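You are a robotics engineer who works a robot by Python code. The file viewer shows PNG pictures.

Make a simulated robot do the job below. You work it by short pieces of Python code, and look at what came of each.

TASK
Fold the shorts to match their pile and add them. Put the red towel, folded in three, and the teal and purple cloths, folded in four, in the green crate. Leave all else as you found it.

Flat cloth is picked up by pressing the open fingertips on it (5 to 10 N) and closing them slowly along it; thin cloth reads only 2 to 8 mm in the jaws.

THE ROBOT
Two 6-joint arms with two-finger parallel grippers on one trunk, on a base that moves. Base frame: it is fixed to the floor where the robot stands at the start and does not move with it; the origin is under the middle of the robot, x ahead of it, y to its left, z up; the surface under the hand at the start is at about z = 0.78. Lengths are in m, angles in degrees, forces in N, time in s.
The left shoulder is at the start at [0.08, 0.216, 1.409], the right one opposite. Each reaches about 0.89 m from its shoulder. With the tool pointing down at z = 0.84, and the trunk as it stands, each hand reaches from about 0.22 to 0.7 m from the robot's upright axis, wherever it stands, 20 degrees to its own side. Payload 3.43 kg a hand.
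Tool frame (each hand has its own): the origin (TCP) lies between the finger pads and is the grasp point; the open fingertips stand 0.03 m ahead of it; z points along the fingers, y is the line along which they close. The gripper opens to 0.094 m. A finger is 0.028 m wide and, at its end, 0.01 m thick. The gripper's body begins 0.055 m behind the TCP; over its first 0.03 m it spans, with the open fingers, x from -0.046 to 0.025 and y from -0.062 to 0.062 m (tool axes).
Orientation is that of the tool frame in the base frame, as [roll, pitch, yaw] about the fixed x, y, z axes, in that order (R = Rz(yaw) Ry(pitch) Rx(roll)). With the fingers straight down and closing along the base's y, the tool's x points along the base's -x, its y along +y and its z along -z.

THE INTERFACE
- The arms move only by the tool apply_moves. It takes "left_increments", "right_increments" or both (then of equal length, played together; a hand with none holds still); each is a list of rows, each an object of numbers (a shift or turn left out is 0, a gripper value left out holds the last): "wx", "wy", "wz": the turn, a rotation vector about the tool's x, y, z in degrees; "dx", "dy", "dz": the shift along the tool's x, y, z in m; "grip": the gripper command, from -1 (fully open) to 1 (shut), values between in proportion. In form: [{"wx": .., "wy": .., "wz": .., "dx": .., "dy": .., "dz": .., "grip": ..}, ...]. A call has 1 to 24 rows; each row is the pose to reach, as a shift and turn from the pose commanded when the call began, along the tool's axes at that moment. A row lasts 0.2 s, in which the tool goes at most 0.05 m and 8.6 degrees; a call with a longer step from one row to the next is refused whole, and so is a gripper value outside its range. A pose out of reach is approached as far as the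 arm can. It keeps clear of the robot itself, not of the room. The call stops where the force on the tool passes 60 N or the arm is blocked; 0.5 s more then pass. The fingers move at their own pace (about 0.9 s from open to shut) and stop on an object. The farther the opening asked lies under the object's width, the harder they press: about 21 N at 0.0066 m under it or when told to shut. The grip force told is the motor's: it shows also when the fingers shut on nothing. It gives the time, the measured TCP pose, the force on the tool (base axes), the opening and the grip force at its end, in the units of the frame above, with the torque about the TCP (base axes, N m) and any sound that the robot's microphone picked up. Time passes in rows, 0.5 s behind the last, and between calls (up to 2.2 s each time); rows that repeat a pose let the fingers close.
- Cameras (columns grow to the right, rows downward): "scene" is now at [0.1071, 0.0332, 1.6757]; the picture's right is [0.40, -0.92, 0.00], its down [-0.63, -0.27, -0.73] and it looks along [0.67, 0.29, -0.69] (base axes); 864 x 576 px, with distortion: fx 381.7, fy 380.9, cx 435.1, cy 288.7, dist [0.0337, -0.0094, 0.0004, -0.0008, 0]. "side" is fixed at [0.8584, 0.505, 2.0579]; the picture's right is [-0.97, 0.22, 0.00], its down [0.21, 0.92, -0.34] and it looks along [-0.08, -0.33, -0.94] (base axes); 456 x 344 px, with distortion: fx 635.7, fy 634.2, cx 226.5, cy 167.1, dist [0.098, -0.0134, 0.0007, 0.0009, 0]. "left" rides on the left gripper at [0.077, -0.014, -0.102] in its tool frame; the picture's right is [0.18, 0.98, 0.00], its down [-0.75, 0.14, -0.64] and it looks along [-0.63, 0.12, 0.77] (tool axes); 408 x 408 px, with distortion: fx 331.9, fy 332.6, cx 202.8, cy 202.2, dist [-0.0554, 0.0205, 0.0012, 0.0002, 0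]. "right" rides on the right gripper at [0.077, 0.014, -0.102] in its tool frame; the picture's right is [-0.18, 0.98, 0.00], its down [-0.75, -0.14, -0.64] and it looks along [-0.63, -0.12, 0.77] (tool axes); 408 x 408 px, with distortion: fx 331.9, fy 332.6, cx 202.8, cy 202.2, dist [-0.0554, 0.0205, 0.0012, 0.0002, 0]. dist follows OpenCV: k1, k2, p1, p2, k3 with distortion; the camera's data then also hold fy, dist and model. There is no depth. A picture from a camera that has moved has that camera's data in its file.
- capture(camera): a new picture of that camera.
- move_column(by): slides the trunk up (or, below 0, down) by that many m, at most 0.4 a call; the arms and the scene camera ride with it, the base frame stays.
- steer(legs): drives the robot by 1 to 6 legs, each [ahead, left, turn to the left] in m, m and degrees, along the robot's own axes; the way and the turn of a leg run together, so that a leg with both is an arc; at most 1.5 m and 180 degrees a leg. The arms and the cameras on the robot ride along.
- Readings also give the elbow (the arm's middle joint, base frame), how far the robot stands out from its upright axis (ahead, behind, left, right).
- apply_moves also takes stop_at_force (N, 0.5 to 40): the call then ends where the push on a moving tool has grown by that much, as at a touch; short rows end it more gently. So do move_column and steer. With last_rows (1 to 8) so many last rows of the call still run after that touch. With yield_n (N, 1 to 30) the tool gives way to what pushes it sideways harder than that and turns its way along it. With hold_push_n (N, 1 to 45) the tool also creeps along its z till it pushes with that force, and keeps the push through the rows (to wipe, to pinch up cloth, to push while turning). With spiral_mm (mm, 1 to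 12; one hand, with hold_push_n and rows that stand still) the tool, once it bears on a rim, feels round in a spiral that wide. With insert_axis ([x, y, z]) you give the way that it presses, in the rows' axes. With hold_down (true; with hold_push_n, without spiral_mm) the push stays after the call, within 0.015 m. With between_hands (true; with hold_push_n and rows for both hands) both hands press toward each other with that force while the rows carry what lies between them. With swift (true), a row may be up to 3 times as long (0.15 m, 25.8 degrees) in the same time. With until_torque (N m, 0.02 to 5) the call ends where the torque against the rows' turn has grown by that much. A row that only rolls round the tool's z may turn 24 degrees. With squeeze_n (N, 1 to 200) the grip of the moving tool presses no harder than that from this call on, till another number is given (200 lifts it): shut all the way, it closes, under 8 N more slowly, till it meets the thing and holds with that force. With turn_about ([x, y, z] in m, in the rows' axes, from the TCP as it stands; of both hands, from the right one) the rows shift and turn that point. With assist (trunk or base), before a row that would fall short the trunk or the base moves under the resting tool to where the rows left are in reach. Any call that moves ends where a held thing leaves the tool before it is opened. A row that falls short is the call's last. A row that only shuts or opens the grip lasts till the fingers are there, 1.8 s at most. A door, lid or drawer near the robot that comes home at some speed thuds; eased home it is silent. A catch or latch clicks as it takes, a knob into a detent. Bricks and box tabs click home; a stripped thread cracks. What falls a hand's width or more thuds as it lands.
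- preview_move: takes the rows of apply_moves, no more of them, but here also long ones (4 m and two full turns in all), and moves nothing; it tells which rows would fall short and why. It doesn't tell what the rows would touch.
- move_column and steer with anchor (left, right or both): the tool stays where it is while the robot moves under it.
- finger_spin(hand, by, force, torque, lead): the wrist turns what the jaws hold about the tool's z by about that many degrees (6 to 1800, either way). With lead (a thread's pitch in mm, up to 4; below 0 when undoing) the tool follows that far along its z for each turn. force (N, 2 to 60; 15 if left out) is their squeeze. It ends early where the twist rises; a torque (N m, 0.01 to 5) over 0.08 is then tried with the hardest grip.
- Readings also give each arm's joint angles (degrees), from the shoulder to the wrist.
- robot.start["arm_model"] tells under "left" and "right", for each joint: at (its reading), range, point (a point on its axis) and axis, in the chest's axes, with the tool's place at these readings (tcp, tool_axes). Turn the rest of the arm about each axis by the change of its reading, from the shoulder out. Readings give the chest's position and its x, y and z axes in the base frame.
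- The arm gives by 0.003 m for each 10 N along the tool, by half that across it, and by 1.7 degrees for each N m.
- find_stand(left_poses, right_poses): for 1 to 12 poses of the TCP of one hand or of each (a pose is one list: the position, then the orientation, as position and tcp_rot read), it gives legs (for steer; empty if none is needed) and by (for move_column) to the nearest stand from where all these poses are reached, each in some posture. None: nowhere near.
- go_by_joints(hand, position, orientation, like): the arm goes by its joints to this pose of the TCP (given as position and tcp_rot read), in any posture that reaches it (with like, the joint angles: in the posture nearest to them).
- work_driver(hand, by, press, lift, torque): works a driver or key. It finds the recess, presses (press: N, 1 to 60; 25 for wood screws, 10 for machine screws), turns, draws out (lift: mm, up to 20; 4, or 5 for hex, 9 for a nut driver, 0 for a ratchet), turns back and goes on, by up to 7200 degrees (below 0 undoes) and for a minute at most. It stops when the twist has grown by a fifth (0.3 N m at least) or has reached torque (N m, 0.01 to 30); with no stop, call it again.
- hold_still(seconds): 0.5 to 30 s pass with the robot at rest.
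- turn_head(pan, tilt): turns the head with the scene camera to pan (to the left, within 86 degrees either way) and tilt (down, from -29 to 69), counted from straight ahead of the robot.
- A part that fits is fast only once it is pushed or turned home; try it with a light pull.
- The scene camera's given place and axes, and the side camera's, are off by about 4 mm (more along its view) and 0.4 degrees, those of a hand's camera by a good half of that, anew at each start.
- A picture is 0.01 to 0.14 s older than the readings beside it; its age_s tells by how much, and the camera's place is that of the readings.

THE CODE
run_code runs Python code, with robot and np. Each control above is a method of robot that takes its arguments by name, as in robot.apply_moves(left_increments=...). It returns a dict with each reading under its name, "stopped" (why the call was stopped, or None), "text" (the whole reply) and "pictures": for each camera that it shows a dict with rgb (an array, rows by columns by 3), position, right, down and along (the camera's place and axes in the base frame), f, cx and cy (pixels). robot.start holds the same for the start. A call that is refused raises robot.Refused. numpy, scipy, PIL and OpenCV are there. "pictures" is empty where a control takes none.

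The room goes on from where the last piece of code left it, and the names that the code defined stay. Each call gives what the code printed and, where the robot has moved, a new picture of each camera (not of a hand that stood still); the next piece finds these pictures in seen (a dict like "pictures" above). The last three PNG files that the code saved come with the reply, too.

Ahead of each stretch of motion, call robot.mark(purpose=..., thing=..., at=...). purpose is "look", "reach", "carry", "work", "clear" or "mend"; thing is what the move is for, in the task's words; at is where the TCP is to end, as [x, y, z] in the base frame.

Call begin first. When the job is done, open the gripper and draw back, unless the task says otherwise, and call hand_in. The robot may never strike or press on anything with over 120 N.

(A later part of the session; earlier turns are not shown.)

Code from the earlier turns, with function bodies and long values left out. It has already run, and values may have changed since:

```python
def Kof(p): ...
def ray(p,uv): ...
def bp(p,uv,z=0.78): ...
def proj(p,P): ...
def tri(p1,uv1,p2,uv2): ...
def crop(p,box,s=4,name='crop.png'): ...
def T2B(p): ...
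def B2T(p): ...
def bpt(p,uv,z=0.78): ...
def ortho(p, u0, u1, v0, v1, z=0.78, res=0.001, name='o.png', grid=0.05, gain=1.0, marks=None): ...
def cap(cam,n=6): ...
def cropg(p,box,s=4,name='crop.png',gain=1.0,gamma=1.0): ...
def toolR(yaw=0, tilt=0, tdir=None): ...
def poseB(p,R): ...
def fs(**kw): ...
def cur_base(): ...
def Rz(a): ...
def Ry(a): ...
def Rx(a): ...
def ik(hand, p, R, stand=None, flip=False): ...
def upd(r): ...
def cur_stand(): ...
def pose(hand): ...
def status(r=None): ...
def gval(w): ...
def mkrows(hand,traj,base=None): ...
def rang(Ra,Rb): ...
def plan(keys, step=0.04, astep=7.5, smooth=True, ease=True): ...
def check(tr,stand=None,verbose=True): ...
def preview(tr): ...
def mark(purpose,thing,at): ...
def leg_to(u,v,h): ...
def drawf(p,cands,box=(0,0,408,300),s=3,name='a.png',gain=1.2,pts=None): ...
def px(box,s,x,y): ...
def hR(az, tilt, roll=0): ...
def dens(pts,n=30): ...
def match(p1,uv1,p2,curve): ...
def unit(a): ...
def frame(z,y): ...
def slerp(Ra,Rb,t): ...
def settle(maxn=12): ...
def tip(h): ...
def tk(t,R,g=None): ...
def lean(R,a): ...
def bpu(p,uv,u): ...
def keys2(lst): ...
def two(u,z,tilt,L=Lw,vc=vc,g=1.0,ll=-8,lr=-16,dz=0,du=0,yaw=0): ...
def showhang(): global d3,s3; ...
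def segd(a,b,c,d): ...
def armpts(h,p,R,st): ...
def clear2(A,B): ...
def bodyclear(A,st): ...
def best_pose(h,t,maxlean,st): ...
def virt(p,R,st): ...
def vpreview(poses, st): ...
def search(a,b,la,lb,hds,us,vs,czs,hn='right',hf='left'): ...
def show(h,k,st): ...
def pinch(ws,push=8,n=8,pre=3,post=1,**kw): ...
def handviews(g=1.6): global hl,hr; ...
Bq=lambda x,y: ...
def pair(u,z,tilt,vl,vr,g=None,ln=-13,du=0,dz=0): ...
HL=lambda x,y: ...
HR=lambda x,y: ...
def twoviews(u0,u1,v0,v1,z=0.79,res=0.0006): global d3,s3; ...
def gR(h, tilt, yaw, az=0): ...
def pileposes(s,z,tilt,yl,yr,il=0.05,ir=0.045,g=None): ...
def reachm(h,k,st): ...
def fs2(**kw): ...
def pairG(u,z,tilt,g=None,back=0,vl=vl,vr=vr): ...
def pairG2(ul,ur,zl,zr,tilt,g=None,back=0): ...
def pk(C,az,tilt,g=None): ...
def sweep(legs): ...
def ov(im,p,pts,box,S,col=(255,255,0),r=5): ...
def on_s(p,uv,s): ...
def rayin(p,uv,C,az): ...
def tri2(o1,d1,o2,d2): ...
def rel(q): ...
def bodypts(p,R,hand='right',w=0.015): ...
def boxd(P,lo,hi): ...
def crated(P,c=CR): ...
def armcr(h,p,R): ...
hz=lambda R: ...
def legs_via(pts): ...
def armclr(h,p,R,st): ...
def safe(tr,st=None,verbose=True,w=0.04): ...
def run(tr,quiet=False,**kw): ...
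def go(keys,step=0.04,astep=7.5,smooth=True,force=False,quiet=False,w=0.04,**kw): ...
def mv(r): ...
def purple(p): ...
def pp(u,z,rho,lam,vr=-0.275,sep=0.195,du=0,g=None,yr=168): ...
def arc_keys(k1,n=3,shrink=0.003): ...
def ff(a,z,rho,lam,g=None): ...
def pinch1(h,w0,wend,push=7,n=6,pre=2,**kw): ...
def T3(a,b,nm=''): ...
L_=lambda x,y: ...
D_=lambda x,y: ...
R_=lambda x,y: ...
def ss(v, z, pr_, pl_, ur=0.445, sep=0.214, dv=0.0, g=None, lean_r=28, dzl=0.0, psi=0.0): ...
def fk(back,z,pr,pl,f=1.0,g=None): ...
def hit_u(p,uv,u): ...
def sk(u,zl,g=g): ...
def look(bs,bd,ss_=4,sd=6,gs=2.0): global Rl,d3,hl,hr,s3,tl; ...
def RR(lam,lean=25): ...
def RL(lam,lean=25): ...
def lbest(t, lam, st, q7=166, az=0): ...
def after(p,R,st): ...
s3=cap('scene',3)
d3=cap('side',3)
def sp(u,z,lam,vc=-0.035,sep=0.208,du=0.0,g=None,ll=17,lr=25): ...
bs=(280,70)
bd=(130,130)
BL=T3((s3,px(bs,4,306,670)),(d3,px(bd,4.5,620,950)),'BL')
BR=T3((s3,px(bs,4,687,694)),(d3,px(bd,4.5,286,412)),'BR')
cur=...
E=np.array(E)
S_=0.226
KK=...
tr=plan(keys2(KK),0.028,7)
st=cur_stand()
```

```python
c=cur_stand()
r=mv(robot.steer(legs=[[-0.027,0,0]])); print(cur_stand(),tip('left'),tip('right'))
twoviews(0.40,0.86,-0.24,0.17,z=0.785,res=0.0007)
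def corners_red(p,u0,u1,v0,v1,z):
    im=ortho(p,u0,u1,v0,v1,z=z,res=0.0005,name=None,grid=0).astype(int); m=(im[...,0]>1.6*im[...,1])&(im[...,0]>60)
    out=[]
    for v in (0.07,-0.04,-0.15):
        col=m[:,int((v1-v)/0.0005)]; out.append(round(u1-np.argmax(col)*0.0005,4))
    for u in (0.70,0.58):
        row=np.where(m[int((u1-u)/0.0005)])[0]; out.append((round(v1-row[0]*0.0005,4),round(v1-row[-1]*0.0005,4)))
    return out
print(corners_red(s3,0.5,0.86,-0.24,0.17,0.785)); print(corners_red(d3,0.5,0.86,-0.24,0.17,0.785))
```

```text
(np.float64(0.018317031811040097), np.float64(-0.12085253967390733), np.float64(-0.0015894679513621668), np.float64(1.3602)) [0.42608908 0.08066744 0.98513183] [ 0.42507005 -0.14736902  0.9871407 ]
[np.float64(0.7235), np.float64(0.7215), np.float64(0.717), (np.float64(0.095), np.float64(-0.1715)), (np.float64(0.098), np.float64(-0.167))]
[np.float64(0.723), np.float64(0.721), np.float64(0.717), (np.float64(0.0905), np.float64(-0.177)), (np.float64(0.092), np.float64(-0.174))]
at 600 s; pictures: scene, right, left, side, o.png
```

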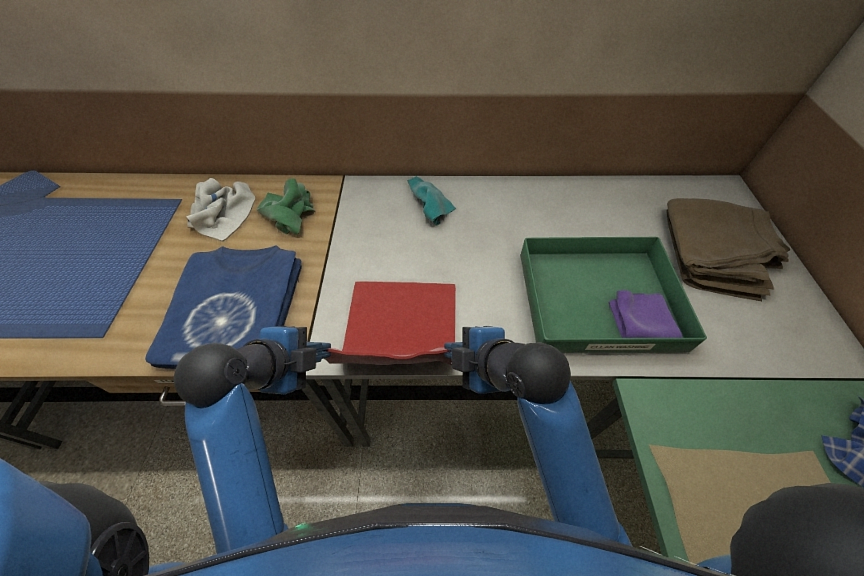

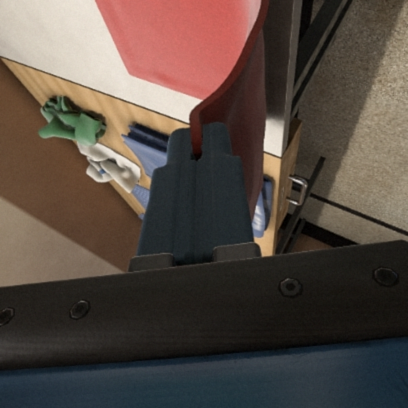

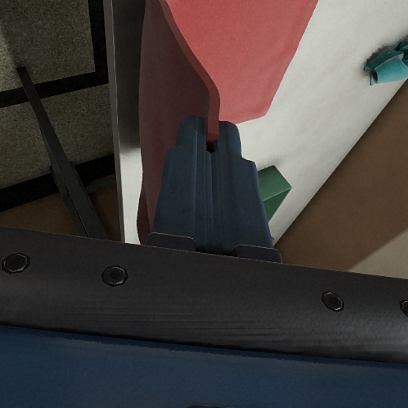

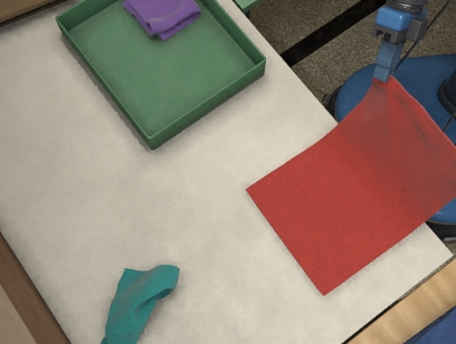

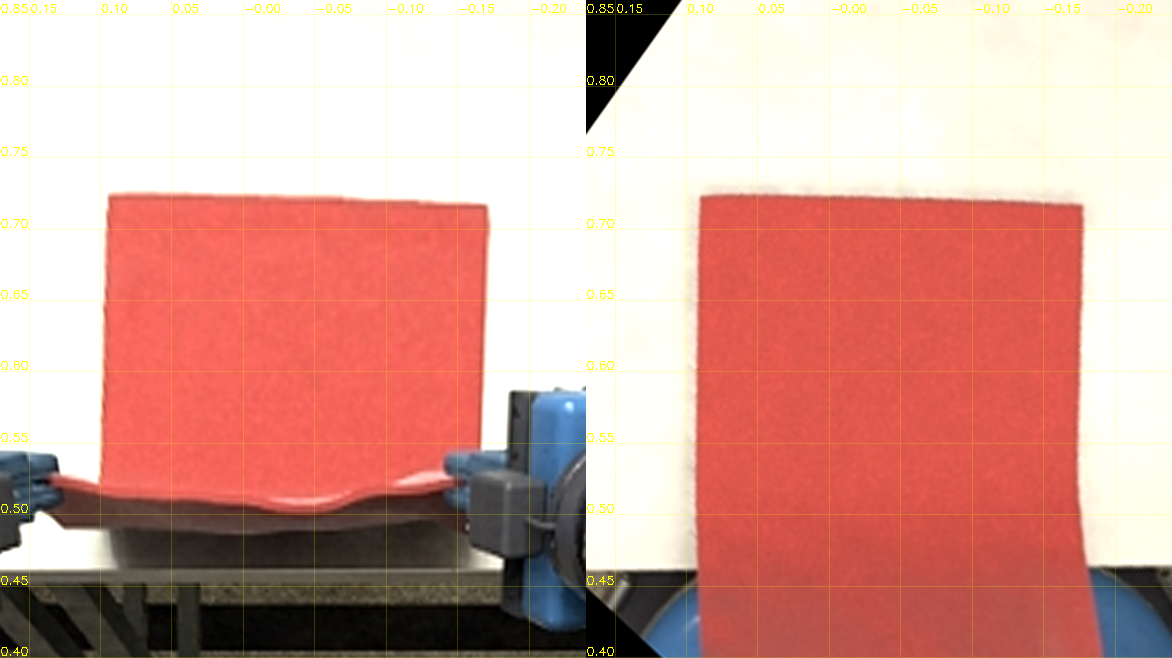

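```python
KK=[sp(0.447,0.957,24,sep=S_,vc=-0.034,du=0.002),sp(0.485,0.922,13,sep=S_,vc=-0.034,du=0.006),sp(0.519,0.873,4,sep=S_,vc=-0.035,du=0.01),sp(0.535,0.83,-3,sep=S_,vc=-0.035,du=0.012),sp(0.539,0.803,-5,sep=S_,vc=-0.035,du=0.012)]
tr=plan(keys2(KK),0.02,7); check(tr); print(safe(tr,w=0.004)); print(preview(tr)['text'])
mark('work','red towel: fold the first third over',KK[-1][1][0])
r=go(keys2(KK),0.02,astep=7,w=0.004)
twoviews(0.36,0.80,-0.24,0.17,z=0.787,res=0.0007); handviews(1.5)
```

```text
left rows 12 min margin 3.9 at 4 q [   9.    4.    0.  119.   20. -111.  -91.] max dq 7 elbow zmin 1.00
right rows 12 min margin 8.6 at 0 q [-22. -11.   0. 138.  13. -90. -71.] max dq 7 elbow zmin 1.00
left arm-crate 0.531 arm-table 0.247 body-crate 0.421 finger-crate 0.425 body-table 0.091 umax 0.626
right arm-crate 0.201 arm-table 0.235 body-crate 0.077 finger-crate 0.166 body-table 0.083 umax 0.614
arm-arm 0.247 hand-hand 0.200
True
every row is in reach
every row is in reach
left [0.5556 0.0862 0.8307] z-axis [-0.08 -0.3  -0.95] y [ 1.    0.   -0.09] open 0.0029 gf 21.3 F [-0.8 -0.4  0.8] q [6.3, 19.1, 0.0, 76.8, 17.0, -102.3, -92.8]
right [ 0.5431 -0.1609  0.8291] z-axis [-0.08  0.42 -0.9 ] y [-1.   -0.    0.08] open 0.0031 gf 21.1 F [ 1.3  0.6 -0.9] q [-11.1, 17.9, 0.0, 76.7, 25.3, -93.8, -76.2]
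stand [ 0.022 -0.121 -0.007  1.36 ] t 602.9 stopped None
EXTRA ["left joints allow a turn about the tool's z of: [80.0, -260.0]", "right joints allow a turn about the tool's z of: [240.0, -90.0]", 'stops so far: 2']
at 603 s; pictures: scene, right, left, side, o.png, h.png
```

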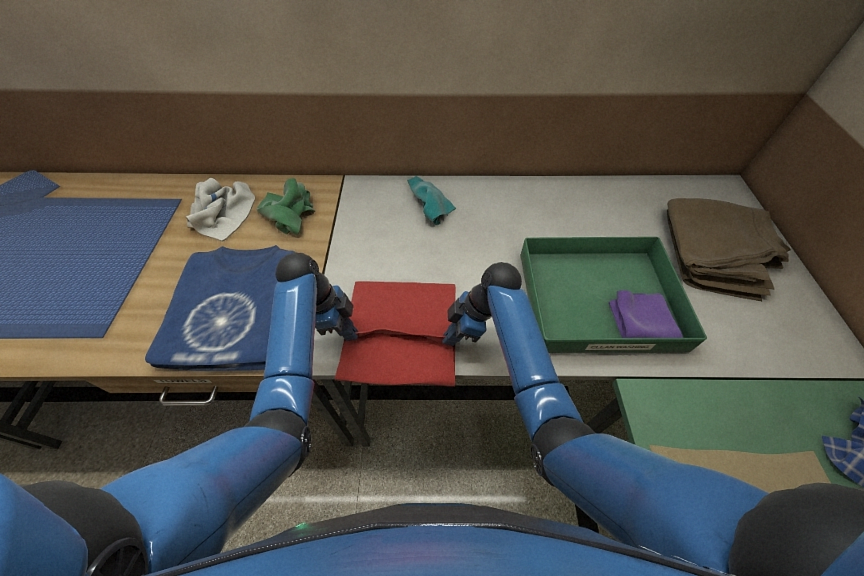

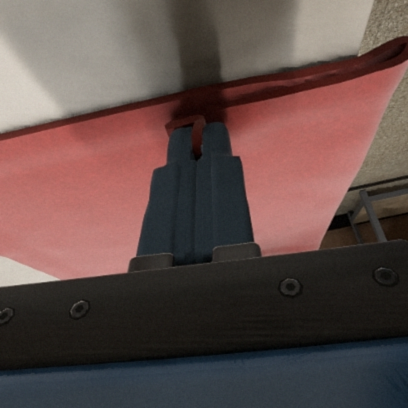

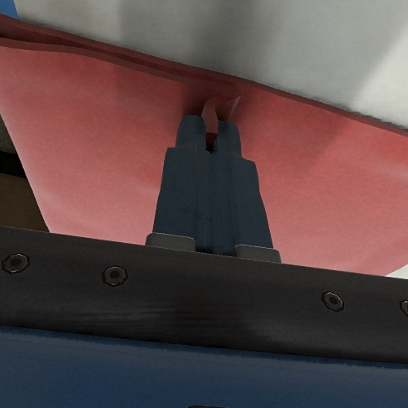

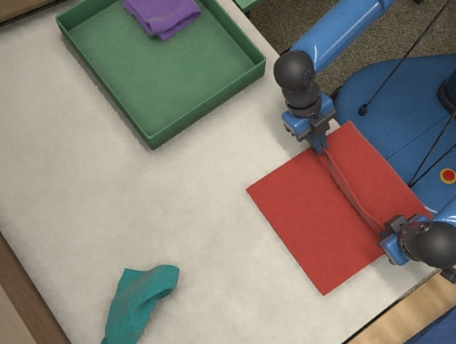

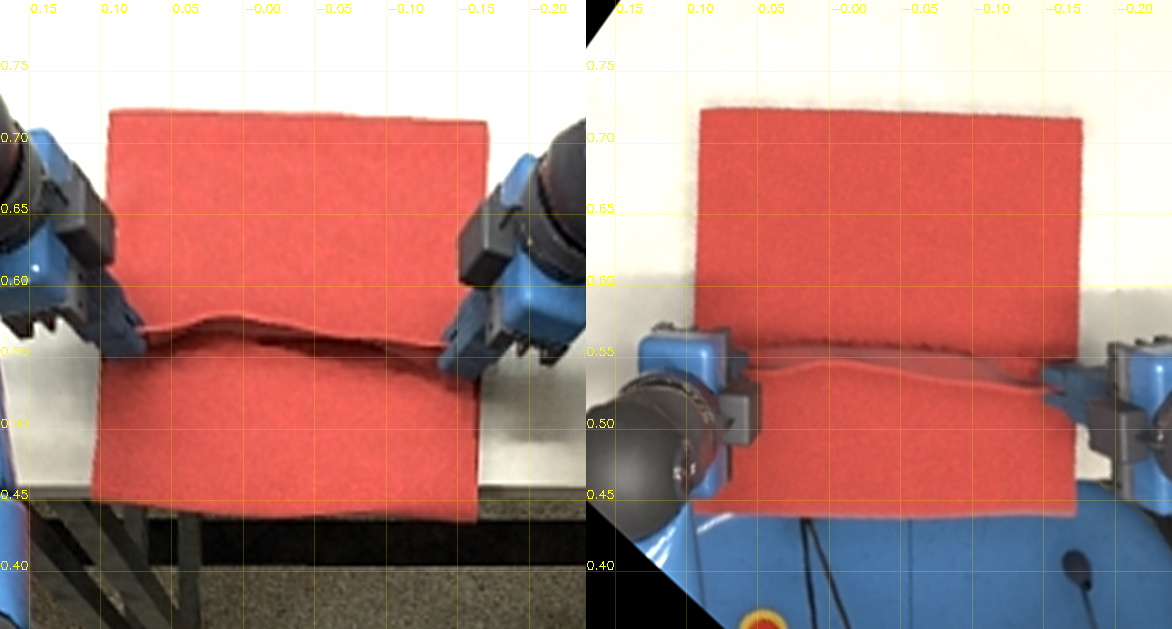

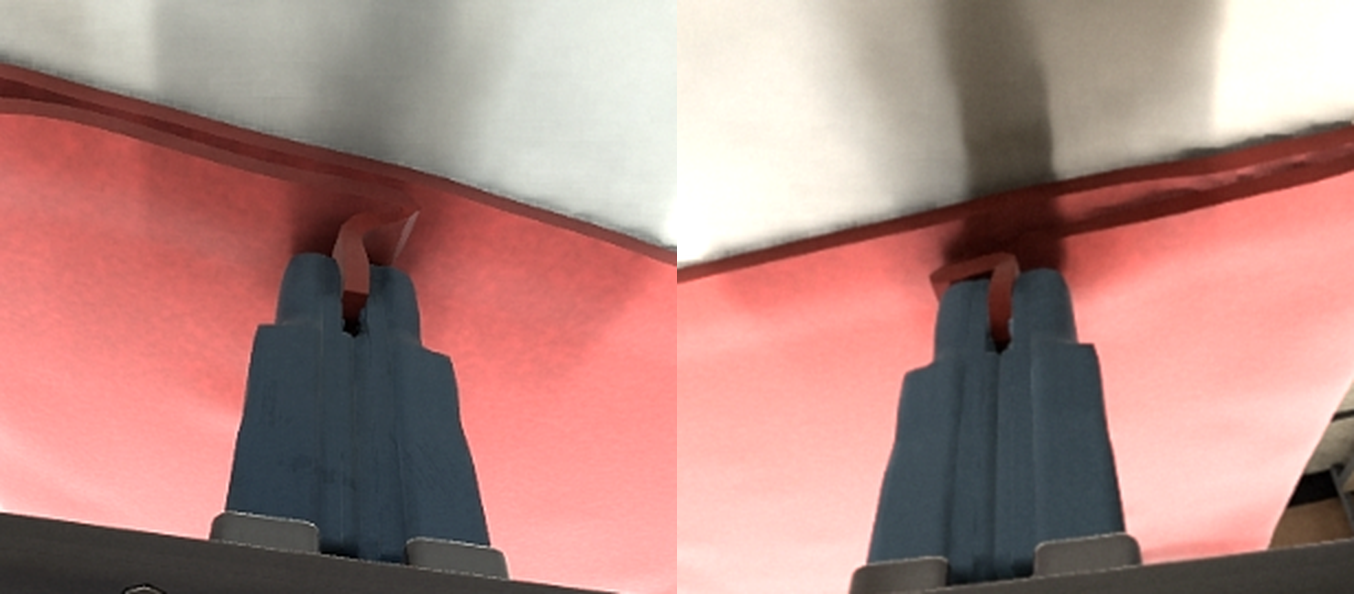

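```python
def q_(u,z,lam,du): return sp(u,z,lam,sep=S_,vc=-0.0345,du=du)
KA=[q_(0.522,0.865,2,0.01),q_(0.475,0.92,13,0.008),q_(0.425,0.925,18,0.006),q_(0.398,0.895,14,0.006)]
tr=plan(keys2(KA),0.025,7); check(tr); print(safe(tr,w=0.004)); print(preview(tr)['text'])
mark('mend','red towel: first fold, laid again',KA[-1][1][0])
r=go(keys2(KA),0.025,astep=7,w=0.004)
handviews(1.5); s3=cap('scene',2); print(corners_red(s3,0.55,0.86,-0.24,0.17,0.785))
```

```text
left rows 10 min margin 3.0 at 4 q [   8.    6.    0.  115.   20. -112.  -91.] max dq 9 elbow zmin 1.00
right rows 10 min margin 13.4 at 4 q [ -14.    5.    0.  113.   22. -102.  -70.] max dq 8 elbow zmin 1.00
left arm-crate 0.534 arm-table 0.256 body-crate 0.423 finger-crate 0.424 body-table 0.107 umax 0.621
right arm-crate 0.211 arm-table 0.248 body-crate 0.083 finger-crate 0.169 body-table 0.097 umax 0.609
arm-arm 0.248 hand-hand 0.200
True
every row is in reach
every row is in reach
left [0.3976 0.0876 0.9226] z-axis [ 0.23 -0.29 -0.93] y [ 0.97 -0.    0.24] open 0.0029 gf 21.0 F [ 1.3 -1.   0.3] q [11.8, -12.8, 0.0, 130.5, 20.2, -106.6, -96.2]
right [ 0.3925 -0.1596  0.9211] z-axis [ 0.21  0.42 -0.88] y [-0.97  0.01 -0.23] open 0.0031 gf 20.9 F [ 1.1  1.1 -1.6] q [-20.0, -12.1, 0.0, 127.6, 19.2, -93.9, -67.7]
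stand [ 0.022 -0.121 -0.002  1.36 ] t 605.4 stopped None
EXTRA ["left joints allow a turn about the tool's z of: [70.0, -260.0]", "right joints allow a turn about the tool's z of: [240.0, -100.0]", 'stops so far: 2']
[np.float64(0.7245), np.float64(0.721), np.float64(0.717), (np.float64(0.095), np.float64(-0.1715)), (np.float64(0.0995), np.float64(-0.1665))]
at 606 s; pictures: scene, right, left, side, h.png
```

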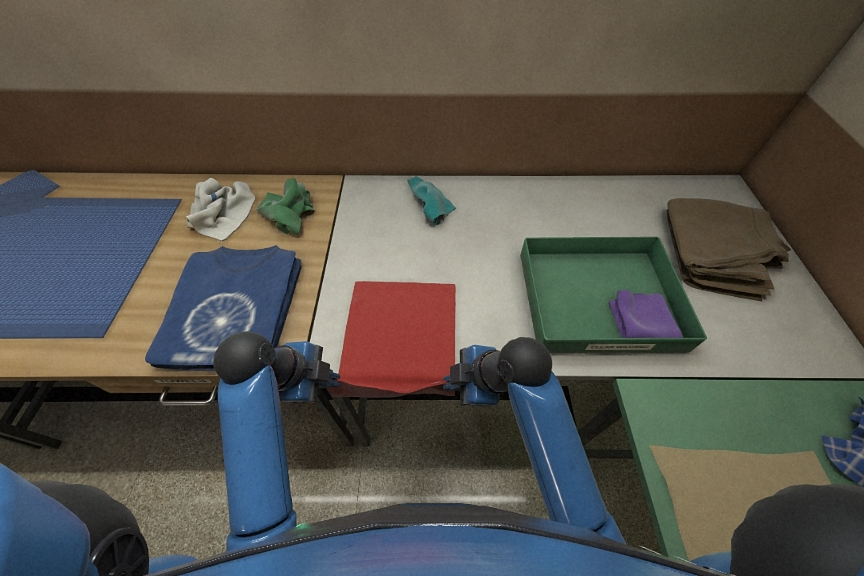

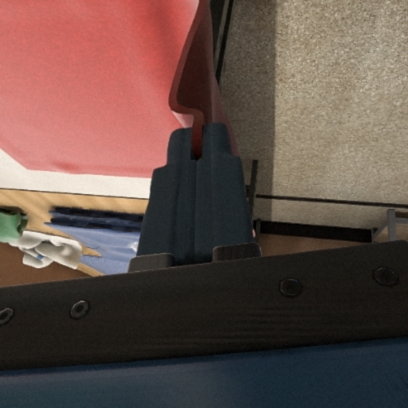

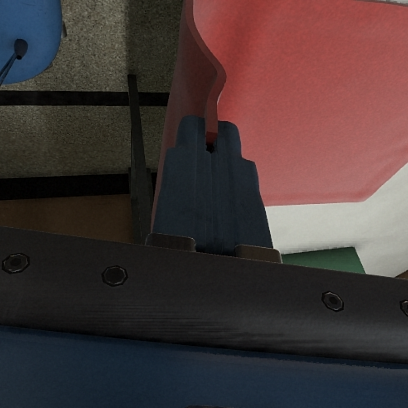

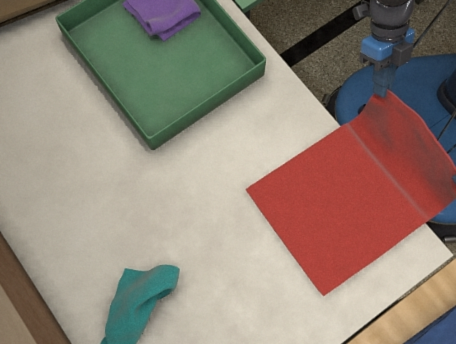

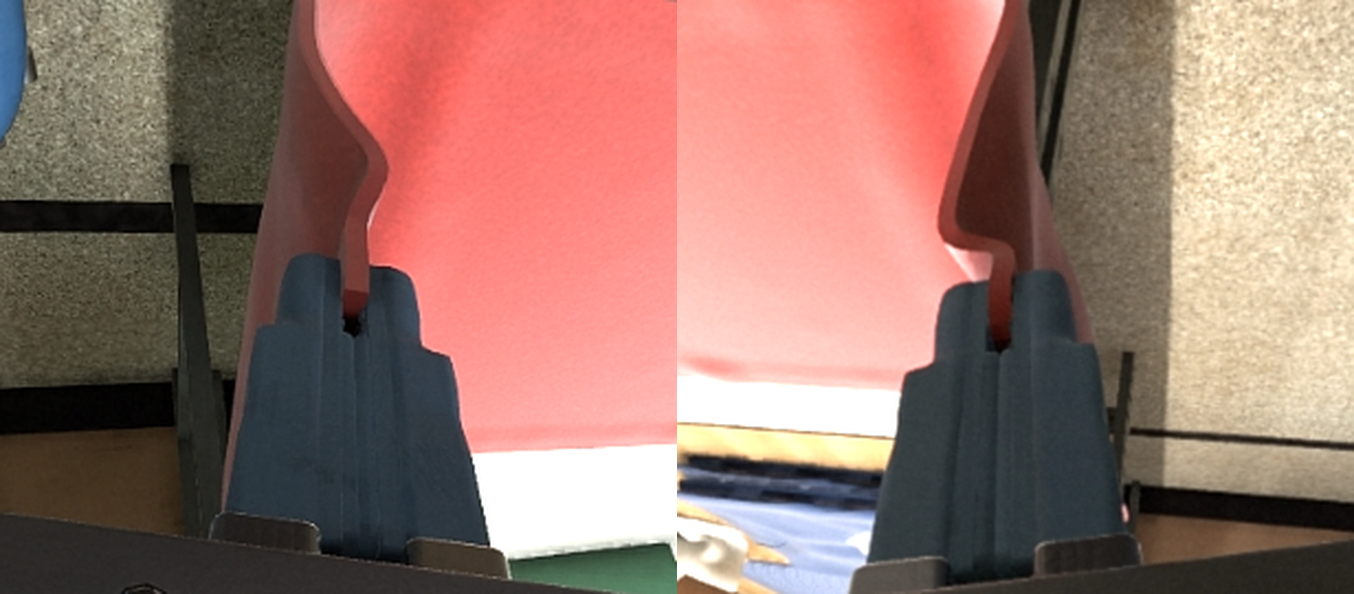

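```python
KA=[q_(0.44,0.888,10,0.008),q_(0.487,0.862,3,0.01),q_(0.524,0.826,-4,0.012),q_(0.540,0.805,-7,0.012)]
tr=plan(keys2(KA),0.02,7); check(tr); print(safe(tr,w=0.004)); print(preview(tr)['text'])
mark('work','red towel: fold the first third over',KA[-1][1][0])
r=go(keys2(KA),0.02,astep=7,w=0.004)
twoviews(0.36,0.80,-0.24,0.17,z=0.787,res=0.0007); handviews(1.5)
```

```text
left rows 10 min margin 4.8 at 3 q [   9.    1.    0.  114.   19. -110.  -92.] max dq 8 elbow zmin 1.00
right rows 10 min margin 15.5 at 4 q [ -14.    4.    0.  107.   24. -100.  -71.] max dq 8 elbow zmin 1.00
left arm-crate 0.531 arm-table 0.248 body-crate 0.422 finger-crate 0.425 body-table 0.091 umax 0.631
right arm-crate 0.202 arm-table 0.236 body-crate 0.078 finger-crate 0.166 body-table 0.083 umax 0.619
arm-arm 0.247 hand-hand 0.200
True
every row is in reach
every row is in reach
left [0.5546 0.0872 0.834 ] z-axis [-0.11 -0.29 -0.95] y [ 0.99  0.   -0.12] open 0.0029 gf 21.3 F [-2.3 -0.9  0.3] q [6.2, 20.2, 0.0, 75.7, 16.5, -104.1, -92.3]
right [ 0.543  -0.1602  0.8333] z-axis [-0.11  0.42 -0.9 ] y [-0.99 -0.    0.12] open 0.0031 gf 20.9 F [ 1.3 -3.5 -1.4] q [-11.0, 18.9, 0.0, 75.7, 25.9, -95.5, -75.3]
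stand [ 0.021 -0.121 -0.007  1.36 ] t 608.8 stopped None
EXTRA ["left joints allow a turn about the tool's z of: [80.0, -260.0]", "right joints allow a turn about the tool's z of: [240.0, -90.0]", 'stops so far: 2']
at 609 s; pictures: scene, right, left, side, o.png, h.png
```

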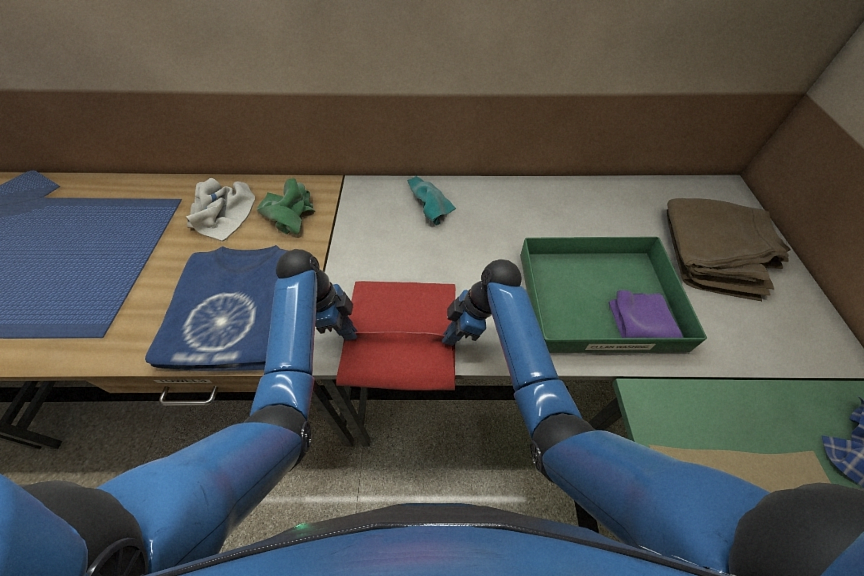

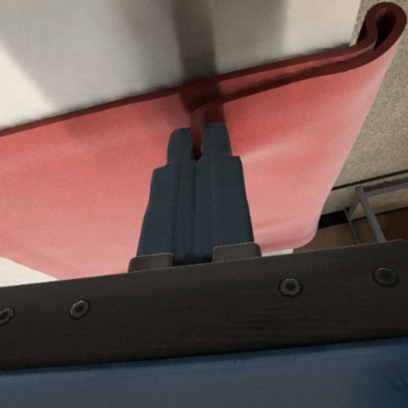

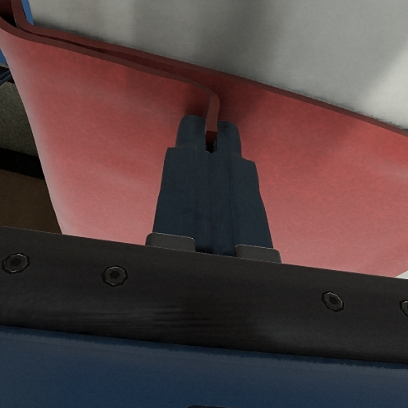

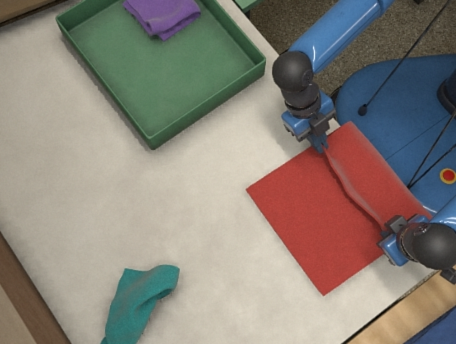

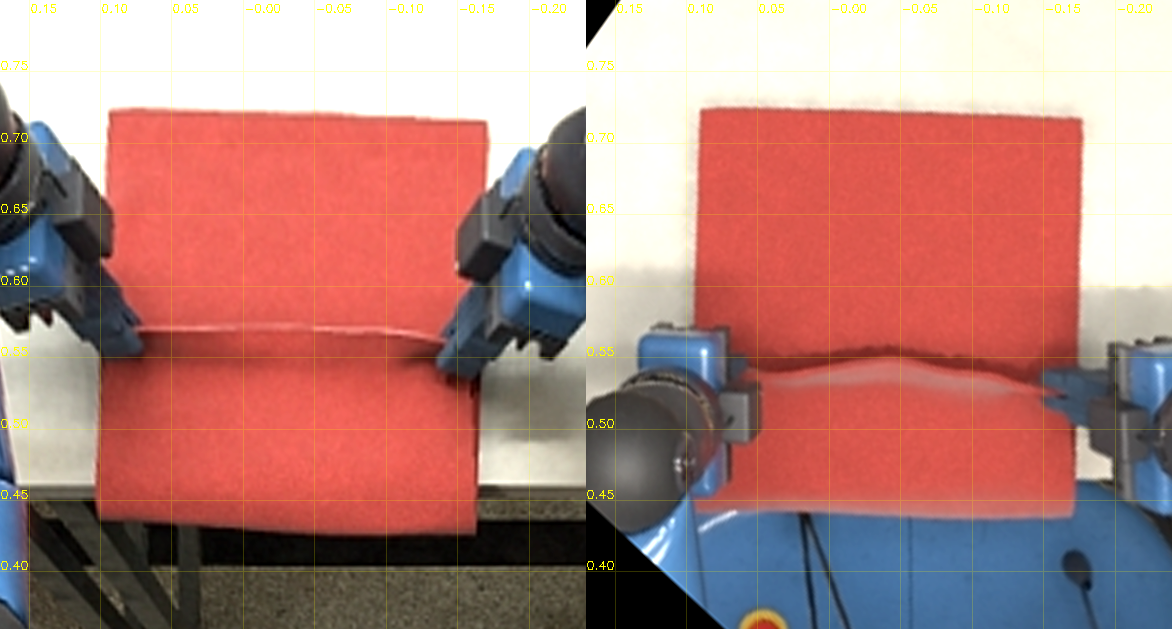

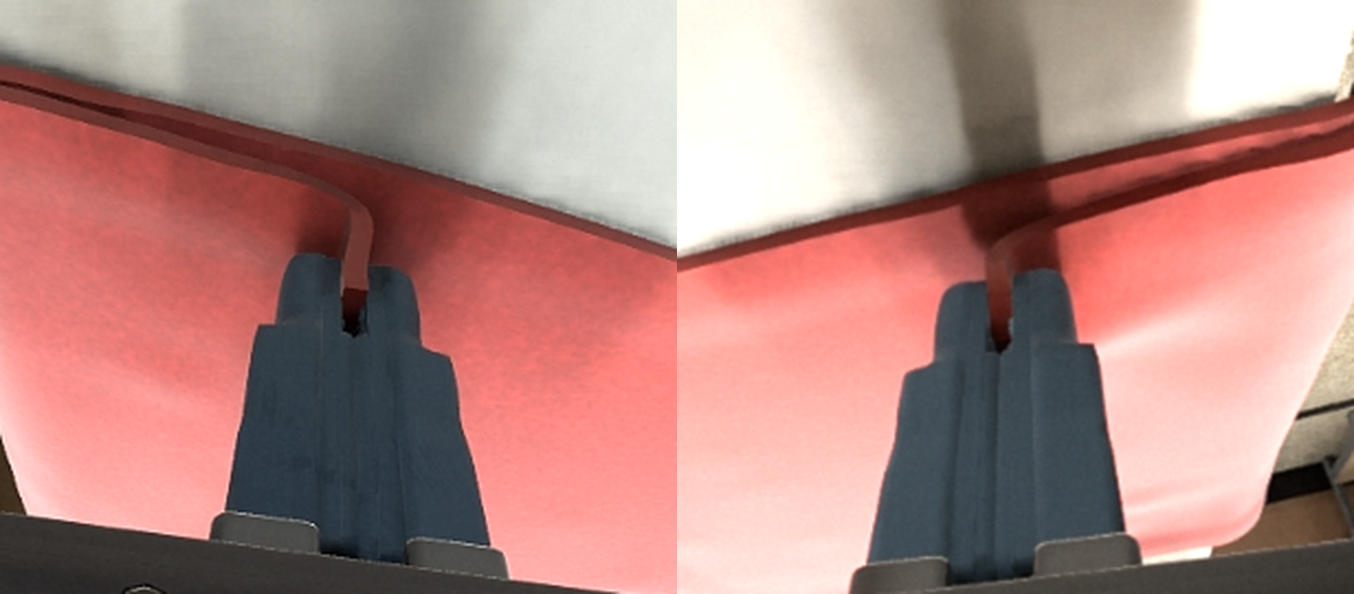

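```python
g=gval(0.052); g2=gval(0.078)
tl=tip('left'); tr_=tip('right'); Rl_=pose('left')[1]; Rr_=pose('right')[1]
GL=hR(4,86,-90); GR=hR(17,86,90); vl,vr=0.055,-0.128
K={'left':[tk(tl+[0.004,0.004,0.03],Rl_,g),tk((0.50,0.075,0.875),slerp(Rl_,GL,0.3),g2),tk((0.41,0.06,0.845),slerp(Rl_,GL,0.65),g2),tk((0.405,vl-0.003,0.768),GL,g2)],
   'right':[tk(tr_+[0.004,-0.006,0.03],Rr_,g),tk((0.495,-0.15,0.875),slerp(Rr_,GR,0.3),g2),tk((0.405,-0.145,0.845),slerp(Rr_,GR,0.65),g2),tk((0.40,vr-0.016,0.768),GR,g2)]}
tr=plan(K,0.03,7); check(tr); print(safe(tr,w=0.078)); print(preview(tr)['text'])
st=cur_stand()
for h in K:
    for k in K[h]+[tk((0.472,{'left':vl,'right':vr}[h],0.765),K[h][-1][1])]:
        a=reachm(h,k,st); print(h,round(a[0],3),round(a[1],1),round(bodyclear(a[2],st),3),ik(h,k[0],k[1])[0].round(0))
```

```text
left rows 15 min margin 7.1 at 1 q [   7.   18.    0.   86.   17. -108.  -91.] max dq 42 elbow zmin 1.00
right rows 15 min margin 15.6 at 1 q [-11.  17.   0.  86.  25. -99. -74.] max dq 26 elbow zmin 1.00
left arm-crate 0.526 arm-table 0.263 body-crate 0.407 finger-crate 0.413 body-table 0.111 umax 0.634
right arm-crate 0.214 arm-table 0.255 body-crate 0.083 finger-crate 0.166 body-table 0.104 umax 0.622
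arm-arm 0.202 hand-hand 0.123
True
every row is in reach
every row is in reach
left 0.113 6.2 0.338 [   7.   21.    0.   80.   17. -109.  -91.]
left 0.268 22.2 0.234 [  5.  -5.   0. 118.  13. -93. -90.]
left 0.287 24.8 0.228 [-11. -38.   0. 122. -11. -31. -70.]
left 0.1 39.8 0.216 [ -40.  -26.    0.   76. -121.  -54.   49.]
left 0.086 25.9 0.23 [ -22.  -19.    0.   71. -138.  -41.   58.]
right 0.115 14.5 0.299 [ -10.   19.    0.   80.   26. -100.  -74.]
right 0.249 30.6 0.232 [-17.  -3.   0. 114.  16. -84. -74.]
right 0.263 29.9 0.214 [-42. -30.   0. 117. -27. -36. -42.]
right 0.089 43.4 0.18 [ -59.  -20.    0.   72. -121.  -51.   47.]
right 0.07 27.8 0.212 [ -44.  -11.    0.   65. -136.  -40.   56.]
at 609 s; pictures: scene, side
```

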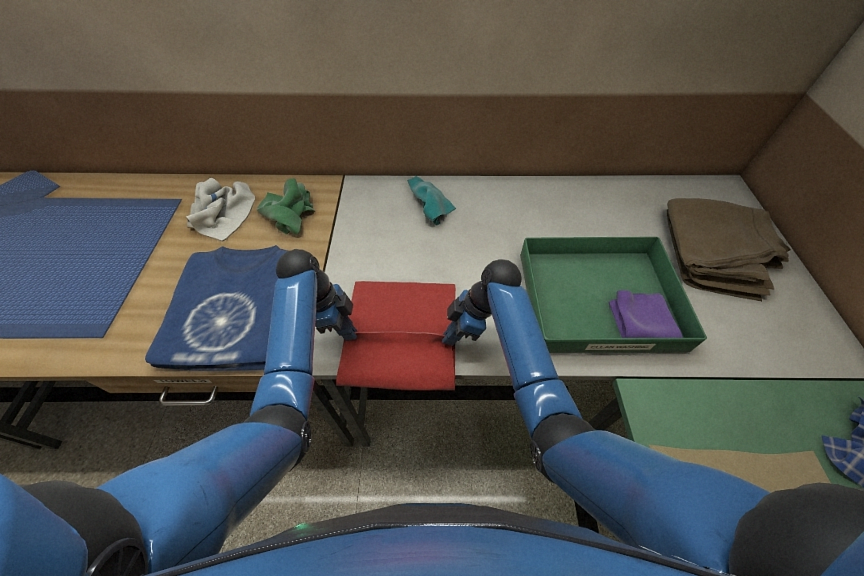

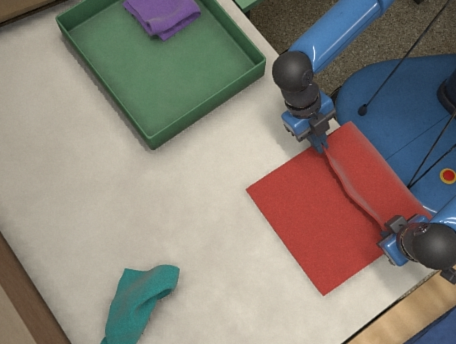

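```python
mark('clear','red towel: first fold',tk(tr_+[0.004,-0.006,0.03],Rr_)[0])
r=mv(robot.apply_moves(left_increments=[dict(grip=g)]*2,right_increments=[dict(grip=g)]*2))
mark('reach','red towel: its overhanging fold',K['right'][-1][0])
r=go(K,0.03,astep=6.5,w=0.078)
twoviews(0.36,0.80,-0.24,0.17,z=0.787,res=0.0007)
hl=cap('left',4); hr=cap('right',4)
for p,G,v,nm in ((hl,GL,vl,'a.png'),(hr,GR,vr,'b.png')):
    drawf(p,[(tk((0.47,v,0.765),G)[0],G,0.078),(tk((0.443,v,0.788),G)[0],G,0.01)],box=(0,0,408,290),s=2.6,name=nm,gain=1.7)
```

```text
left [0.3753 0.0496 0.7704] z-axis [ 1.    0.07 -0.07] y [0.07 0.01 1.  ] open 0.0779 gf 0.1 F [ 0.3 -3.7  1.4] q [-40.3, -26.2, 0.0, 75.8, -120.7, -53.8, 49.3]
right [ 0.3716 -0.1522  0.7688] z-axis [ 0.95  0.29 -0.06] y [-0.06 -0.02 -1.  ] open 0.0779 gf 0.1 F [ 2.4  2.6 -0.6] q [-59.2, -19.1, 0.0, 71.3, -121.3, -51.4, 47.4]
stand [ 0.022 -0.121 -0.007  1.36 ] t 613.8 stopped None
EXTRA ["left joints allow a turn about the tool's z of: [220.0, -120.0]", "right joints allow a turn about the tool's z of: [120.0, -220.0]", 'stops so far: 2']
at 614 s; pictures: scene, right, left, side, o.png, a.png, b.png
```

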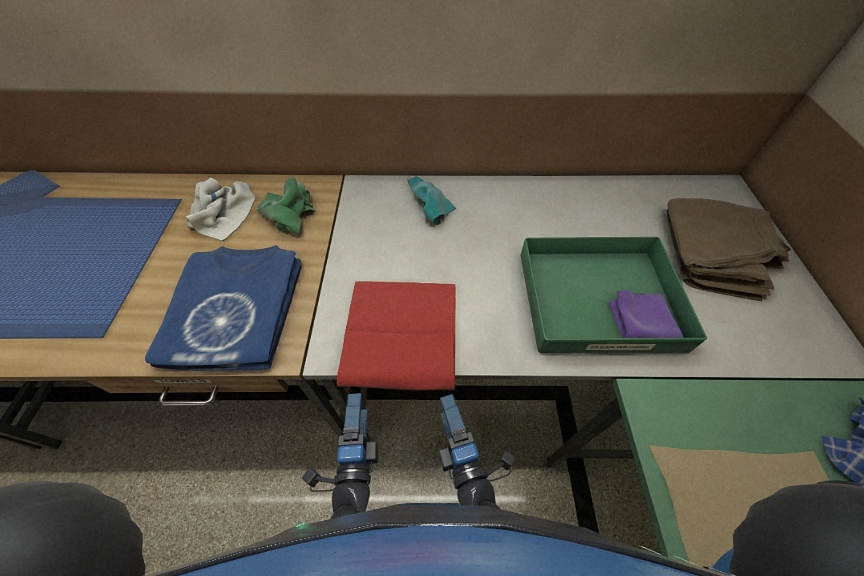

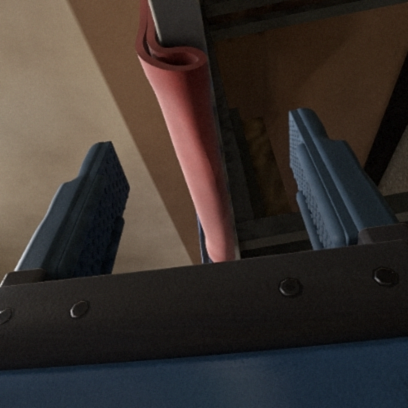

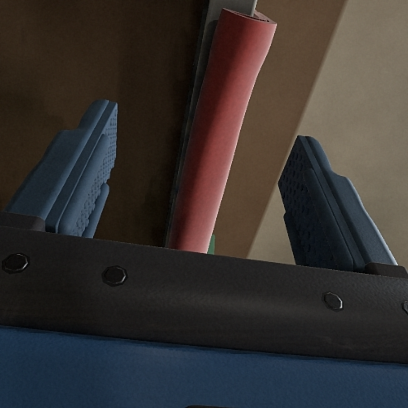

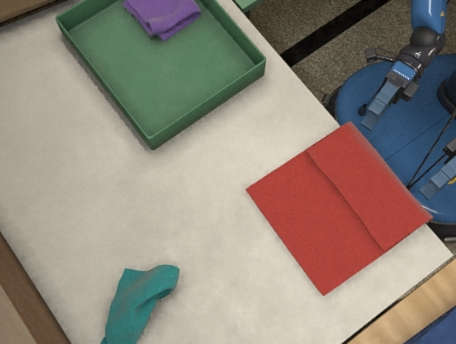

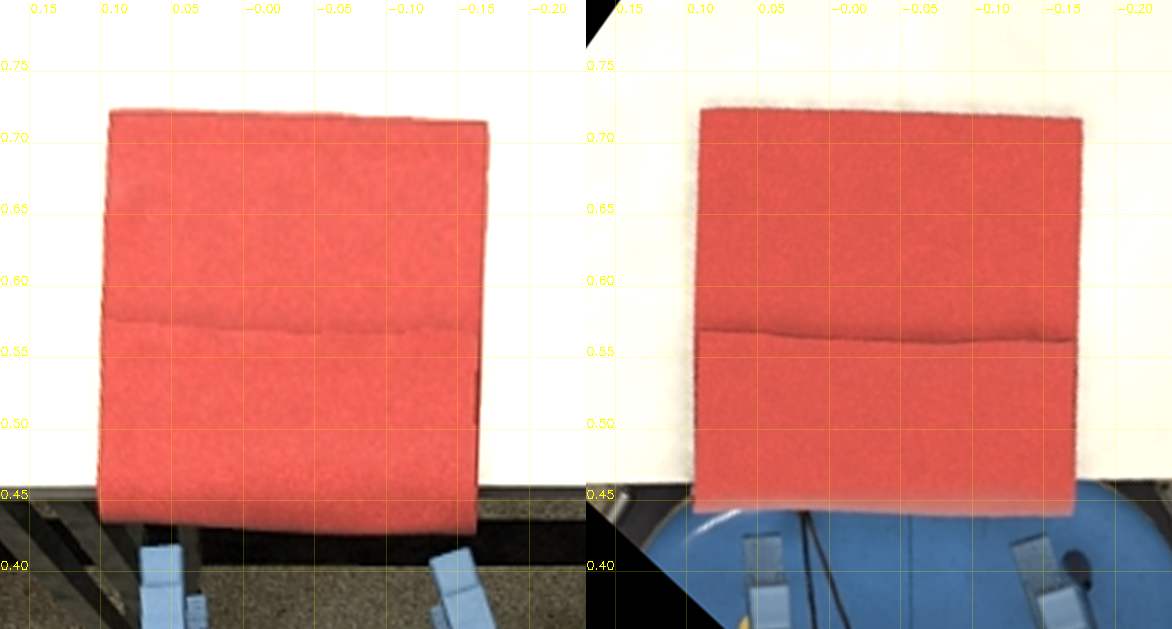

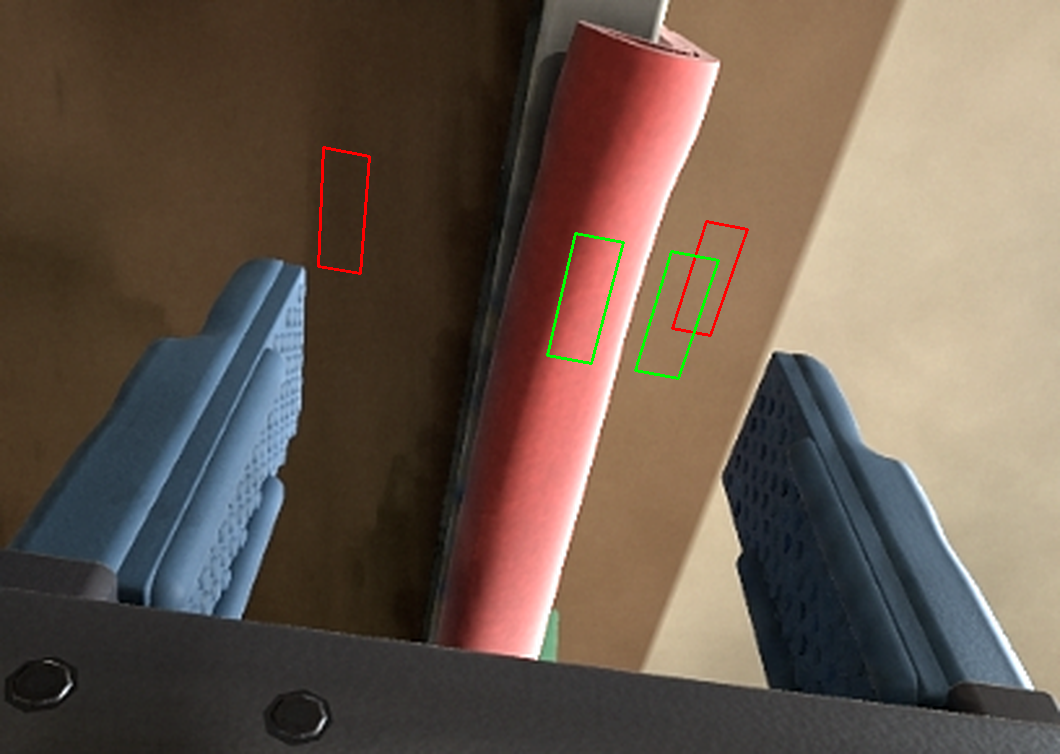

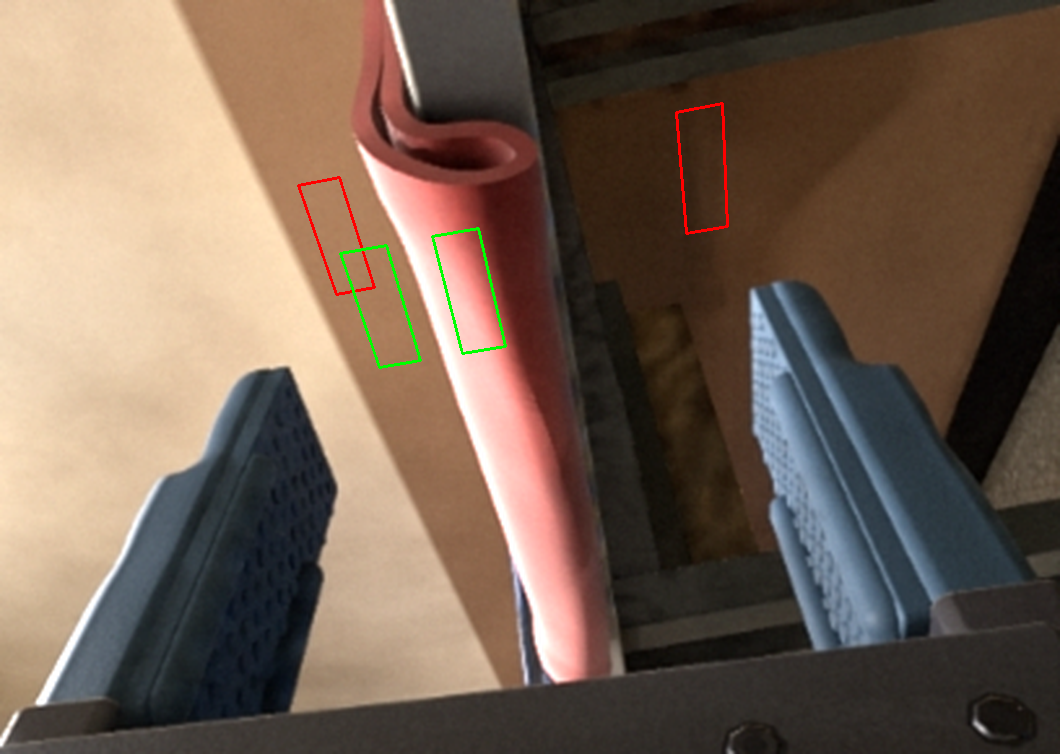

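```python
def hit_v(p,uv,v):
    o=B2T(p['position']); d=B2T(p['position']+ray(p,uv)[0])-o; return (o+d*(v-o[1])/d[1]).round(4)
for q in [(353,135),(390,170),(460,185),(520,175),(538,155),(515,128),(460,123),(425,122),(422,108)]: print(q,hit_v(hr,px((0,0),2.6,*q),-0.166))
for q in [(582,22),(640,52),(718,62),(690,40),(662,42)]: print('L',q,hit_v(hl,px((0,0),2.6,*q),0.101))
```

```text
(353, 135) [ 0.4488 -0.166   0.7919]
(390, 170) [ 0.435 -0.166  0.785]
(460, 185) [ 0.4262 -0.166   0.7727]
(520, 175) [ 0.4254 -0.166   0.7623]
(538, 155) [ 0.43   -0.166   0.7586]
(515, 128) [ 0.4395 -0.166   0.7617]
(460, 123) [ 0.4449 -0.166   0.7715]
(425, 122) [ 0.4478 -0.166   0.778 ]
(422, 108) [ 0.4527 -0.166   0.7784]
L (582, 22) [0.4972 0.101  0.7669]
L (640, 52) [0.4612 0.101  0.7789]
L (718, 62) [0.478  0.101  0.7973]
L (690, 40) [0.5172 0.101  0.7951]
L (662, 42) [0.4937 0.101  0.7859]
at 614 s; pictures: none, as the robot has not moved
```

```python
w=0.058; g=gval(w)
def sk2(u,zc,g=g):
    return (tk((u+0.002,vl+(u-0.445)*0.07,zc),GL,g),tk((u-0.003,vr+(u-0.445)*0.3,zc),GR,g))
rows=[sk2(0.415,0.772),sk2(0.435,0.775),sk2(0.452,0.777),sk2(0.457,0.781),sk2(0.456,0.788),sk2(0.453,0.794),sk2(0.450,0.798),
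      sk2(0.448,0.797,gval(0.042)),sk2(0.447,0.794,gval(0.027)),sk2(0.446,0.791,gval(0.014)),sk2(0.446,0.790,1.0),sk2(0.446,0.790,1.0),sk2(0.446,0.790,1.0)]
tr=keys2(rows); check(tr); print(preview(tr)['text'])
mark('reach','red towel: its overhanging fold',rows[-1][1][0])
r=run(tr)
handviews(1.7); twoviews(0.36,0.80,-0.24,0.17,z=0.79,res=0.0007)
```

```text
left rows 13 min margin 30.1 at 3 q [ -24.  -22.    0.   77. -134.  -41.   54.] max dq 6 elbow zmin 1.01
right rows 13 min margin 36.1 at 3 q [ -48.  -15.    0.   72. -128.  -41.   48.] max dq 4 elbow zmin 1.00
every row is in reach
every row is in reach
left [0.418  0.0531 0.7919] z-axis [ 0.99  0.08 -0.07] y [0.07 0.   1.  ] open 0.0061 gf 21.1 F [ 0.1 -3.8 -1.3] q [-27.0, -24.5, 0.0, 80.5, -128.8, -41.7, 49.3]
right [ 0.4144 -0.1367  0.7924] z-axis [ 0.95  0.29 -0.07] y [-0.07 -0.02 -1.  ] open 0.0106 gf 19.8 F [ 3.   2.5 -2.2] q [-49.9, -17.1, 0.0, 76.0, -124.4, -40.8, 44.9]
stand [ 0.022 -0.121 -0.007  1.36 ] t 616.7 stopped None
EXTRA ['left_mean force: [1.61, -3.45, -1.24]', 'right_mean force: [1.6, 3.51, -2.05]', "left joints allow a turn about the tool's z of: [220.0, -120.0]", "right joints allow a turn about the tool's z of: [120.0, -210.0]", 'stops so far: 2']
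at 617 s; pictures: scene, right, left, side, h.png, o.png
```

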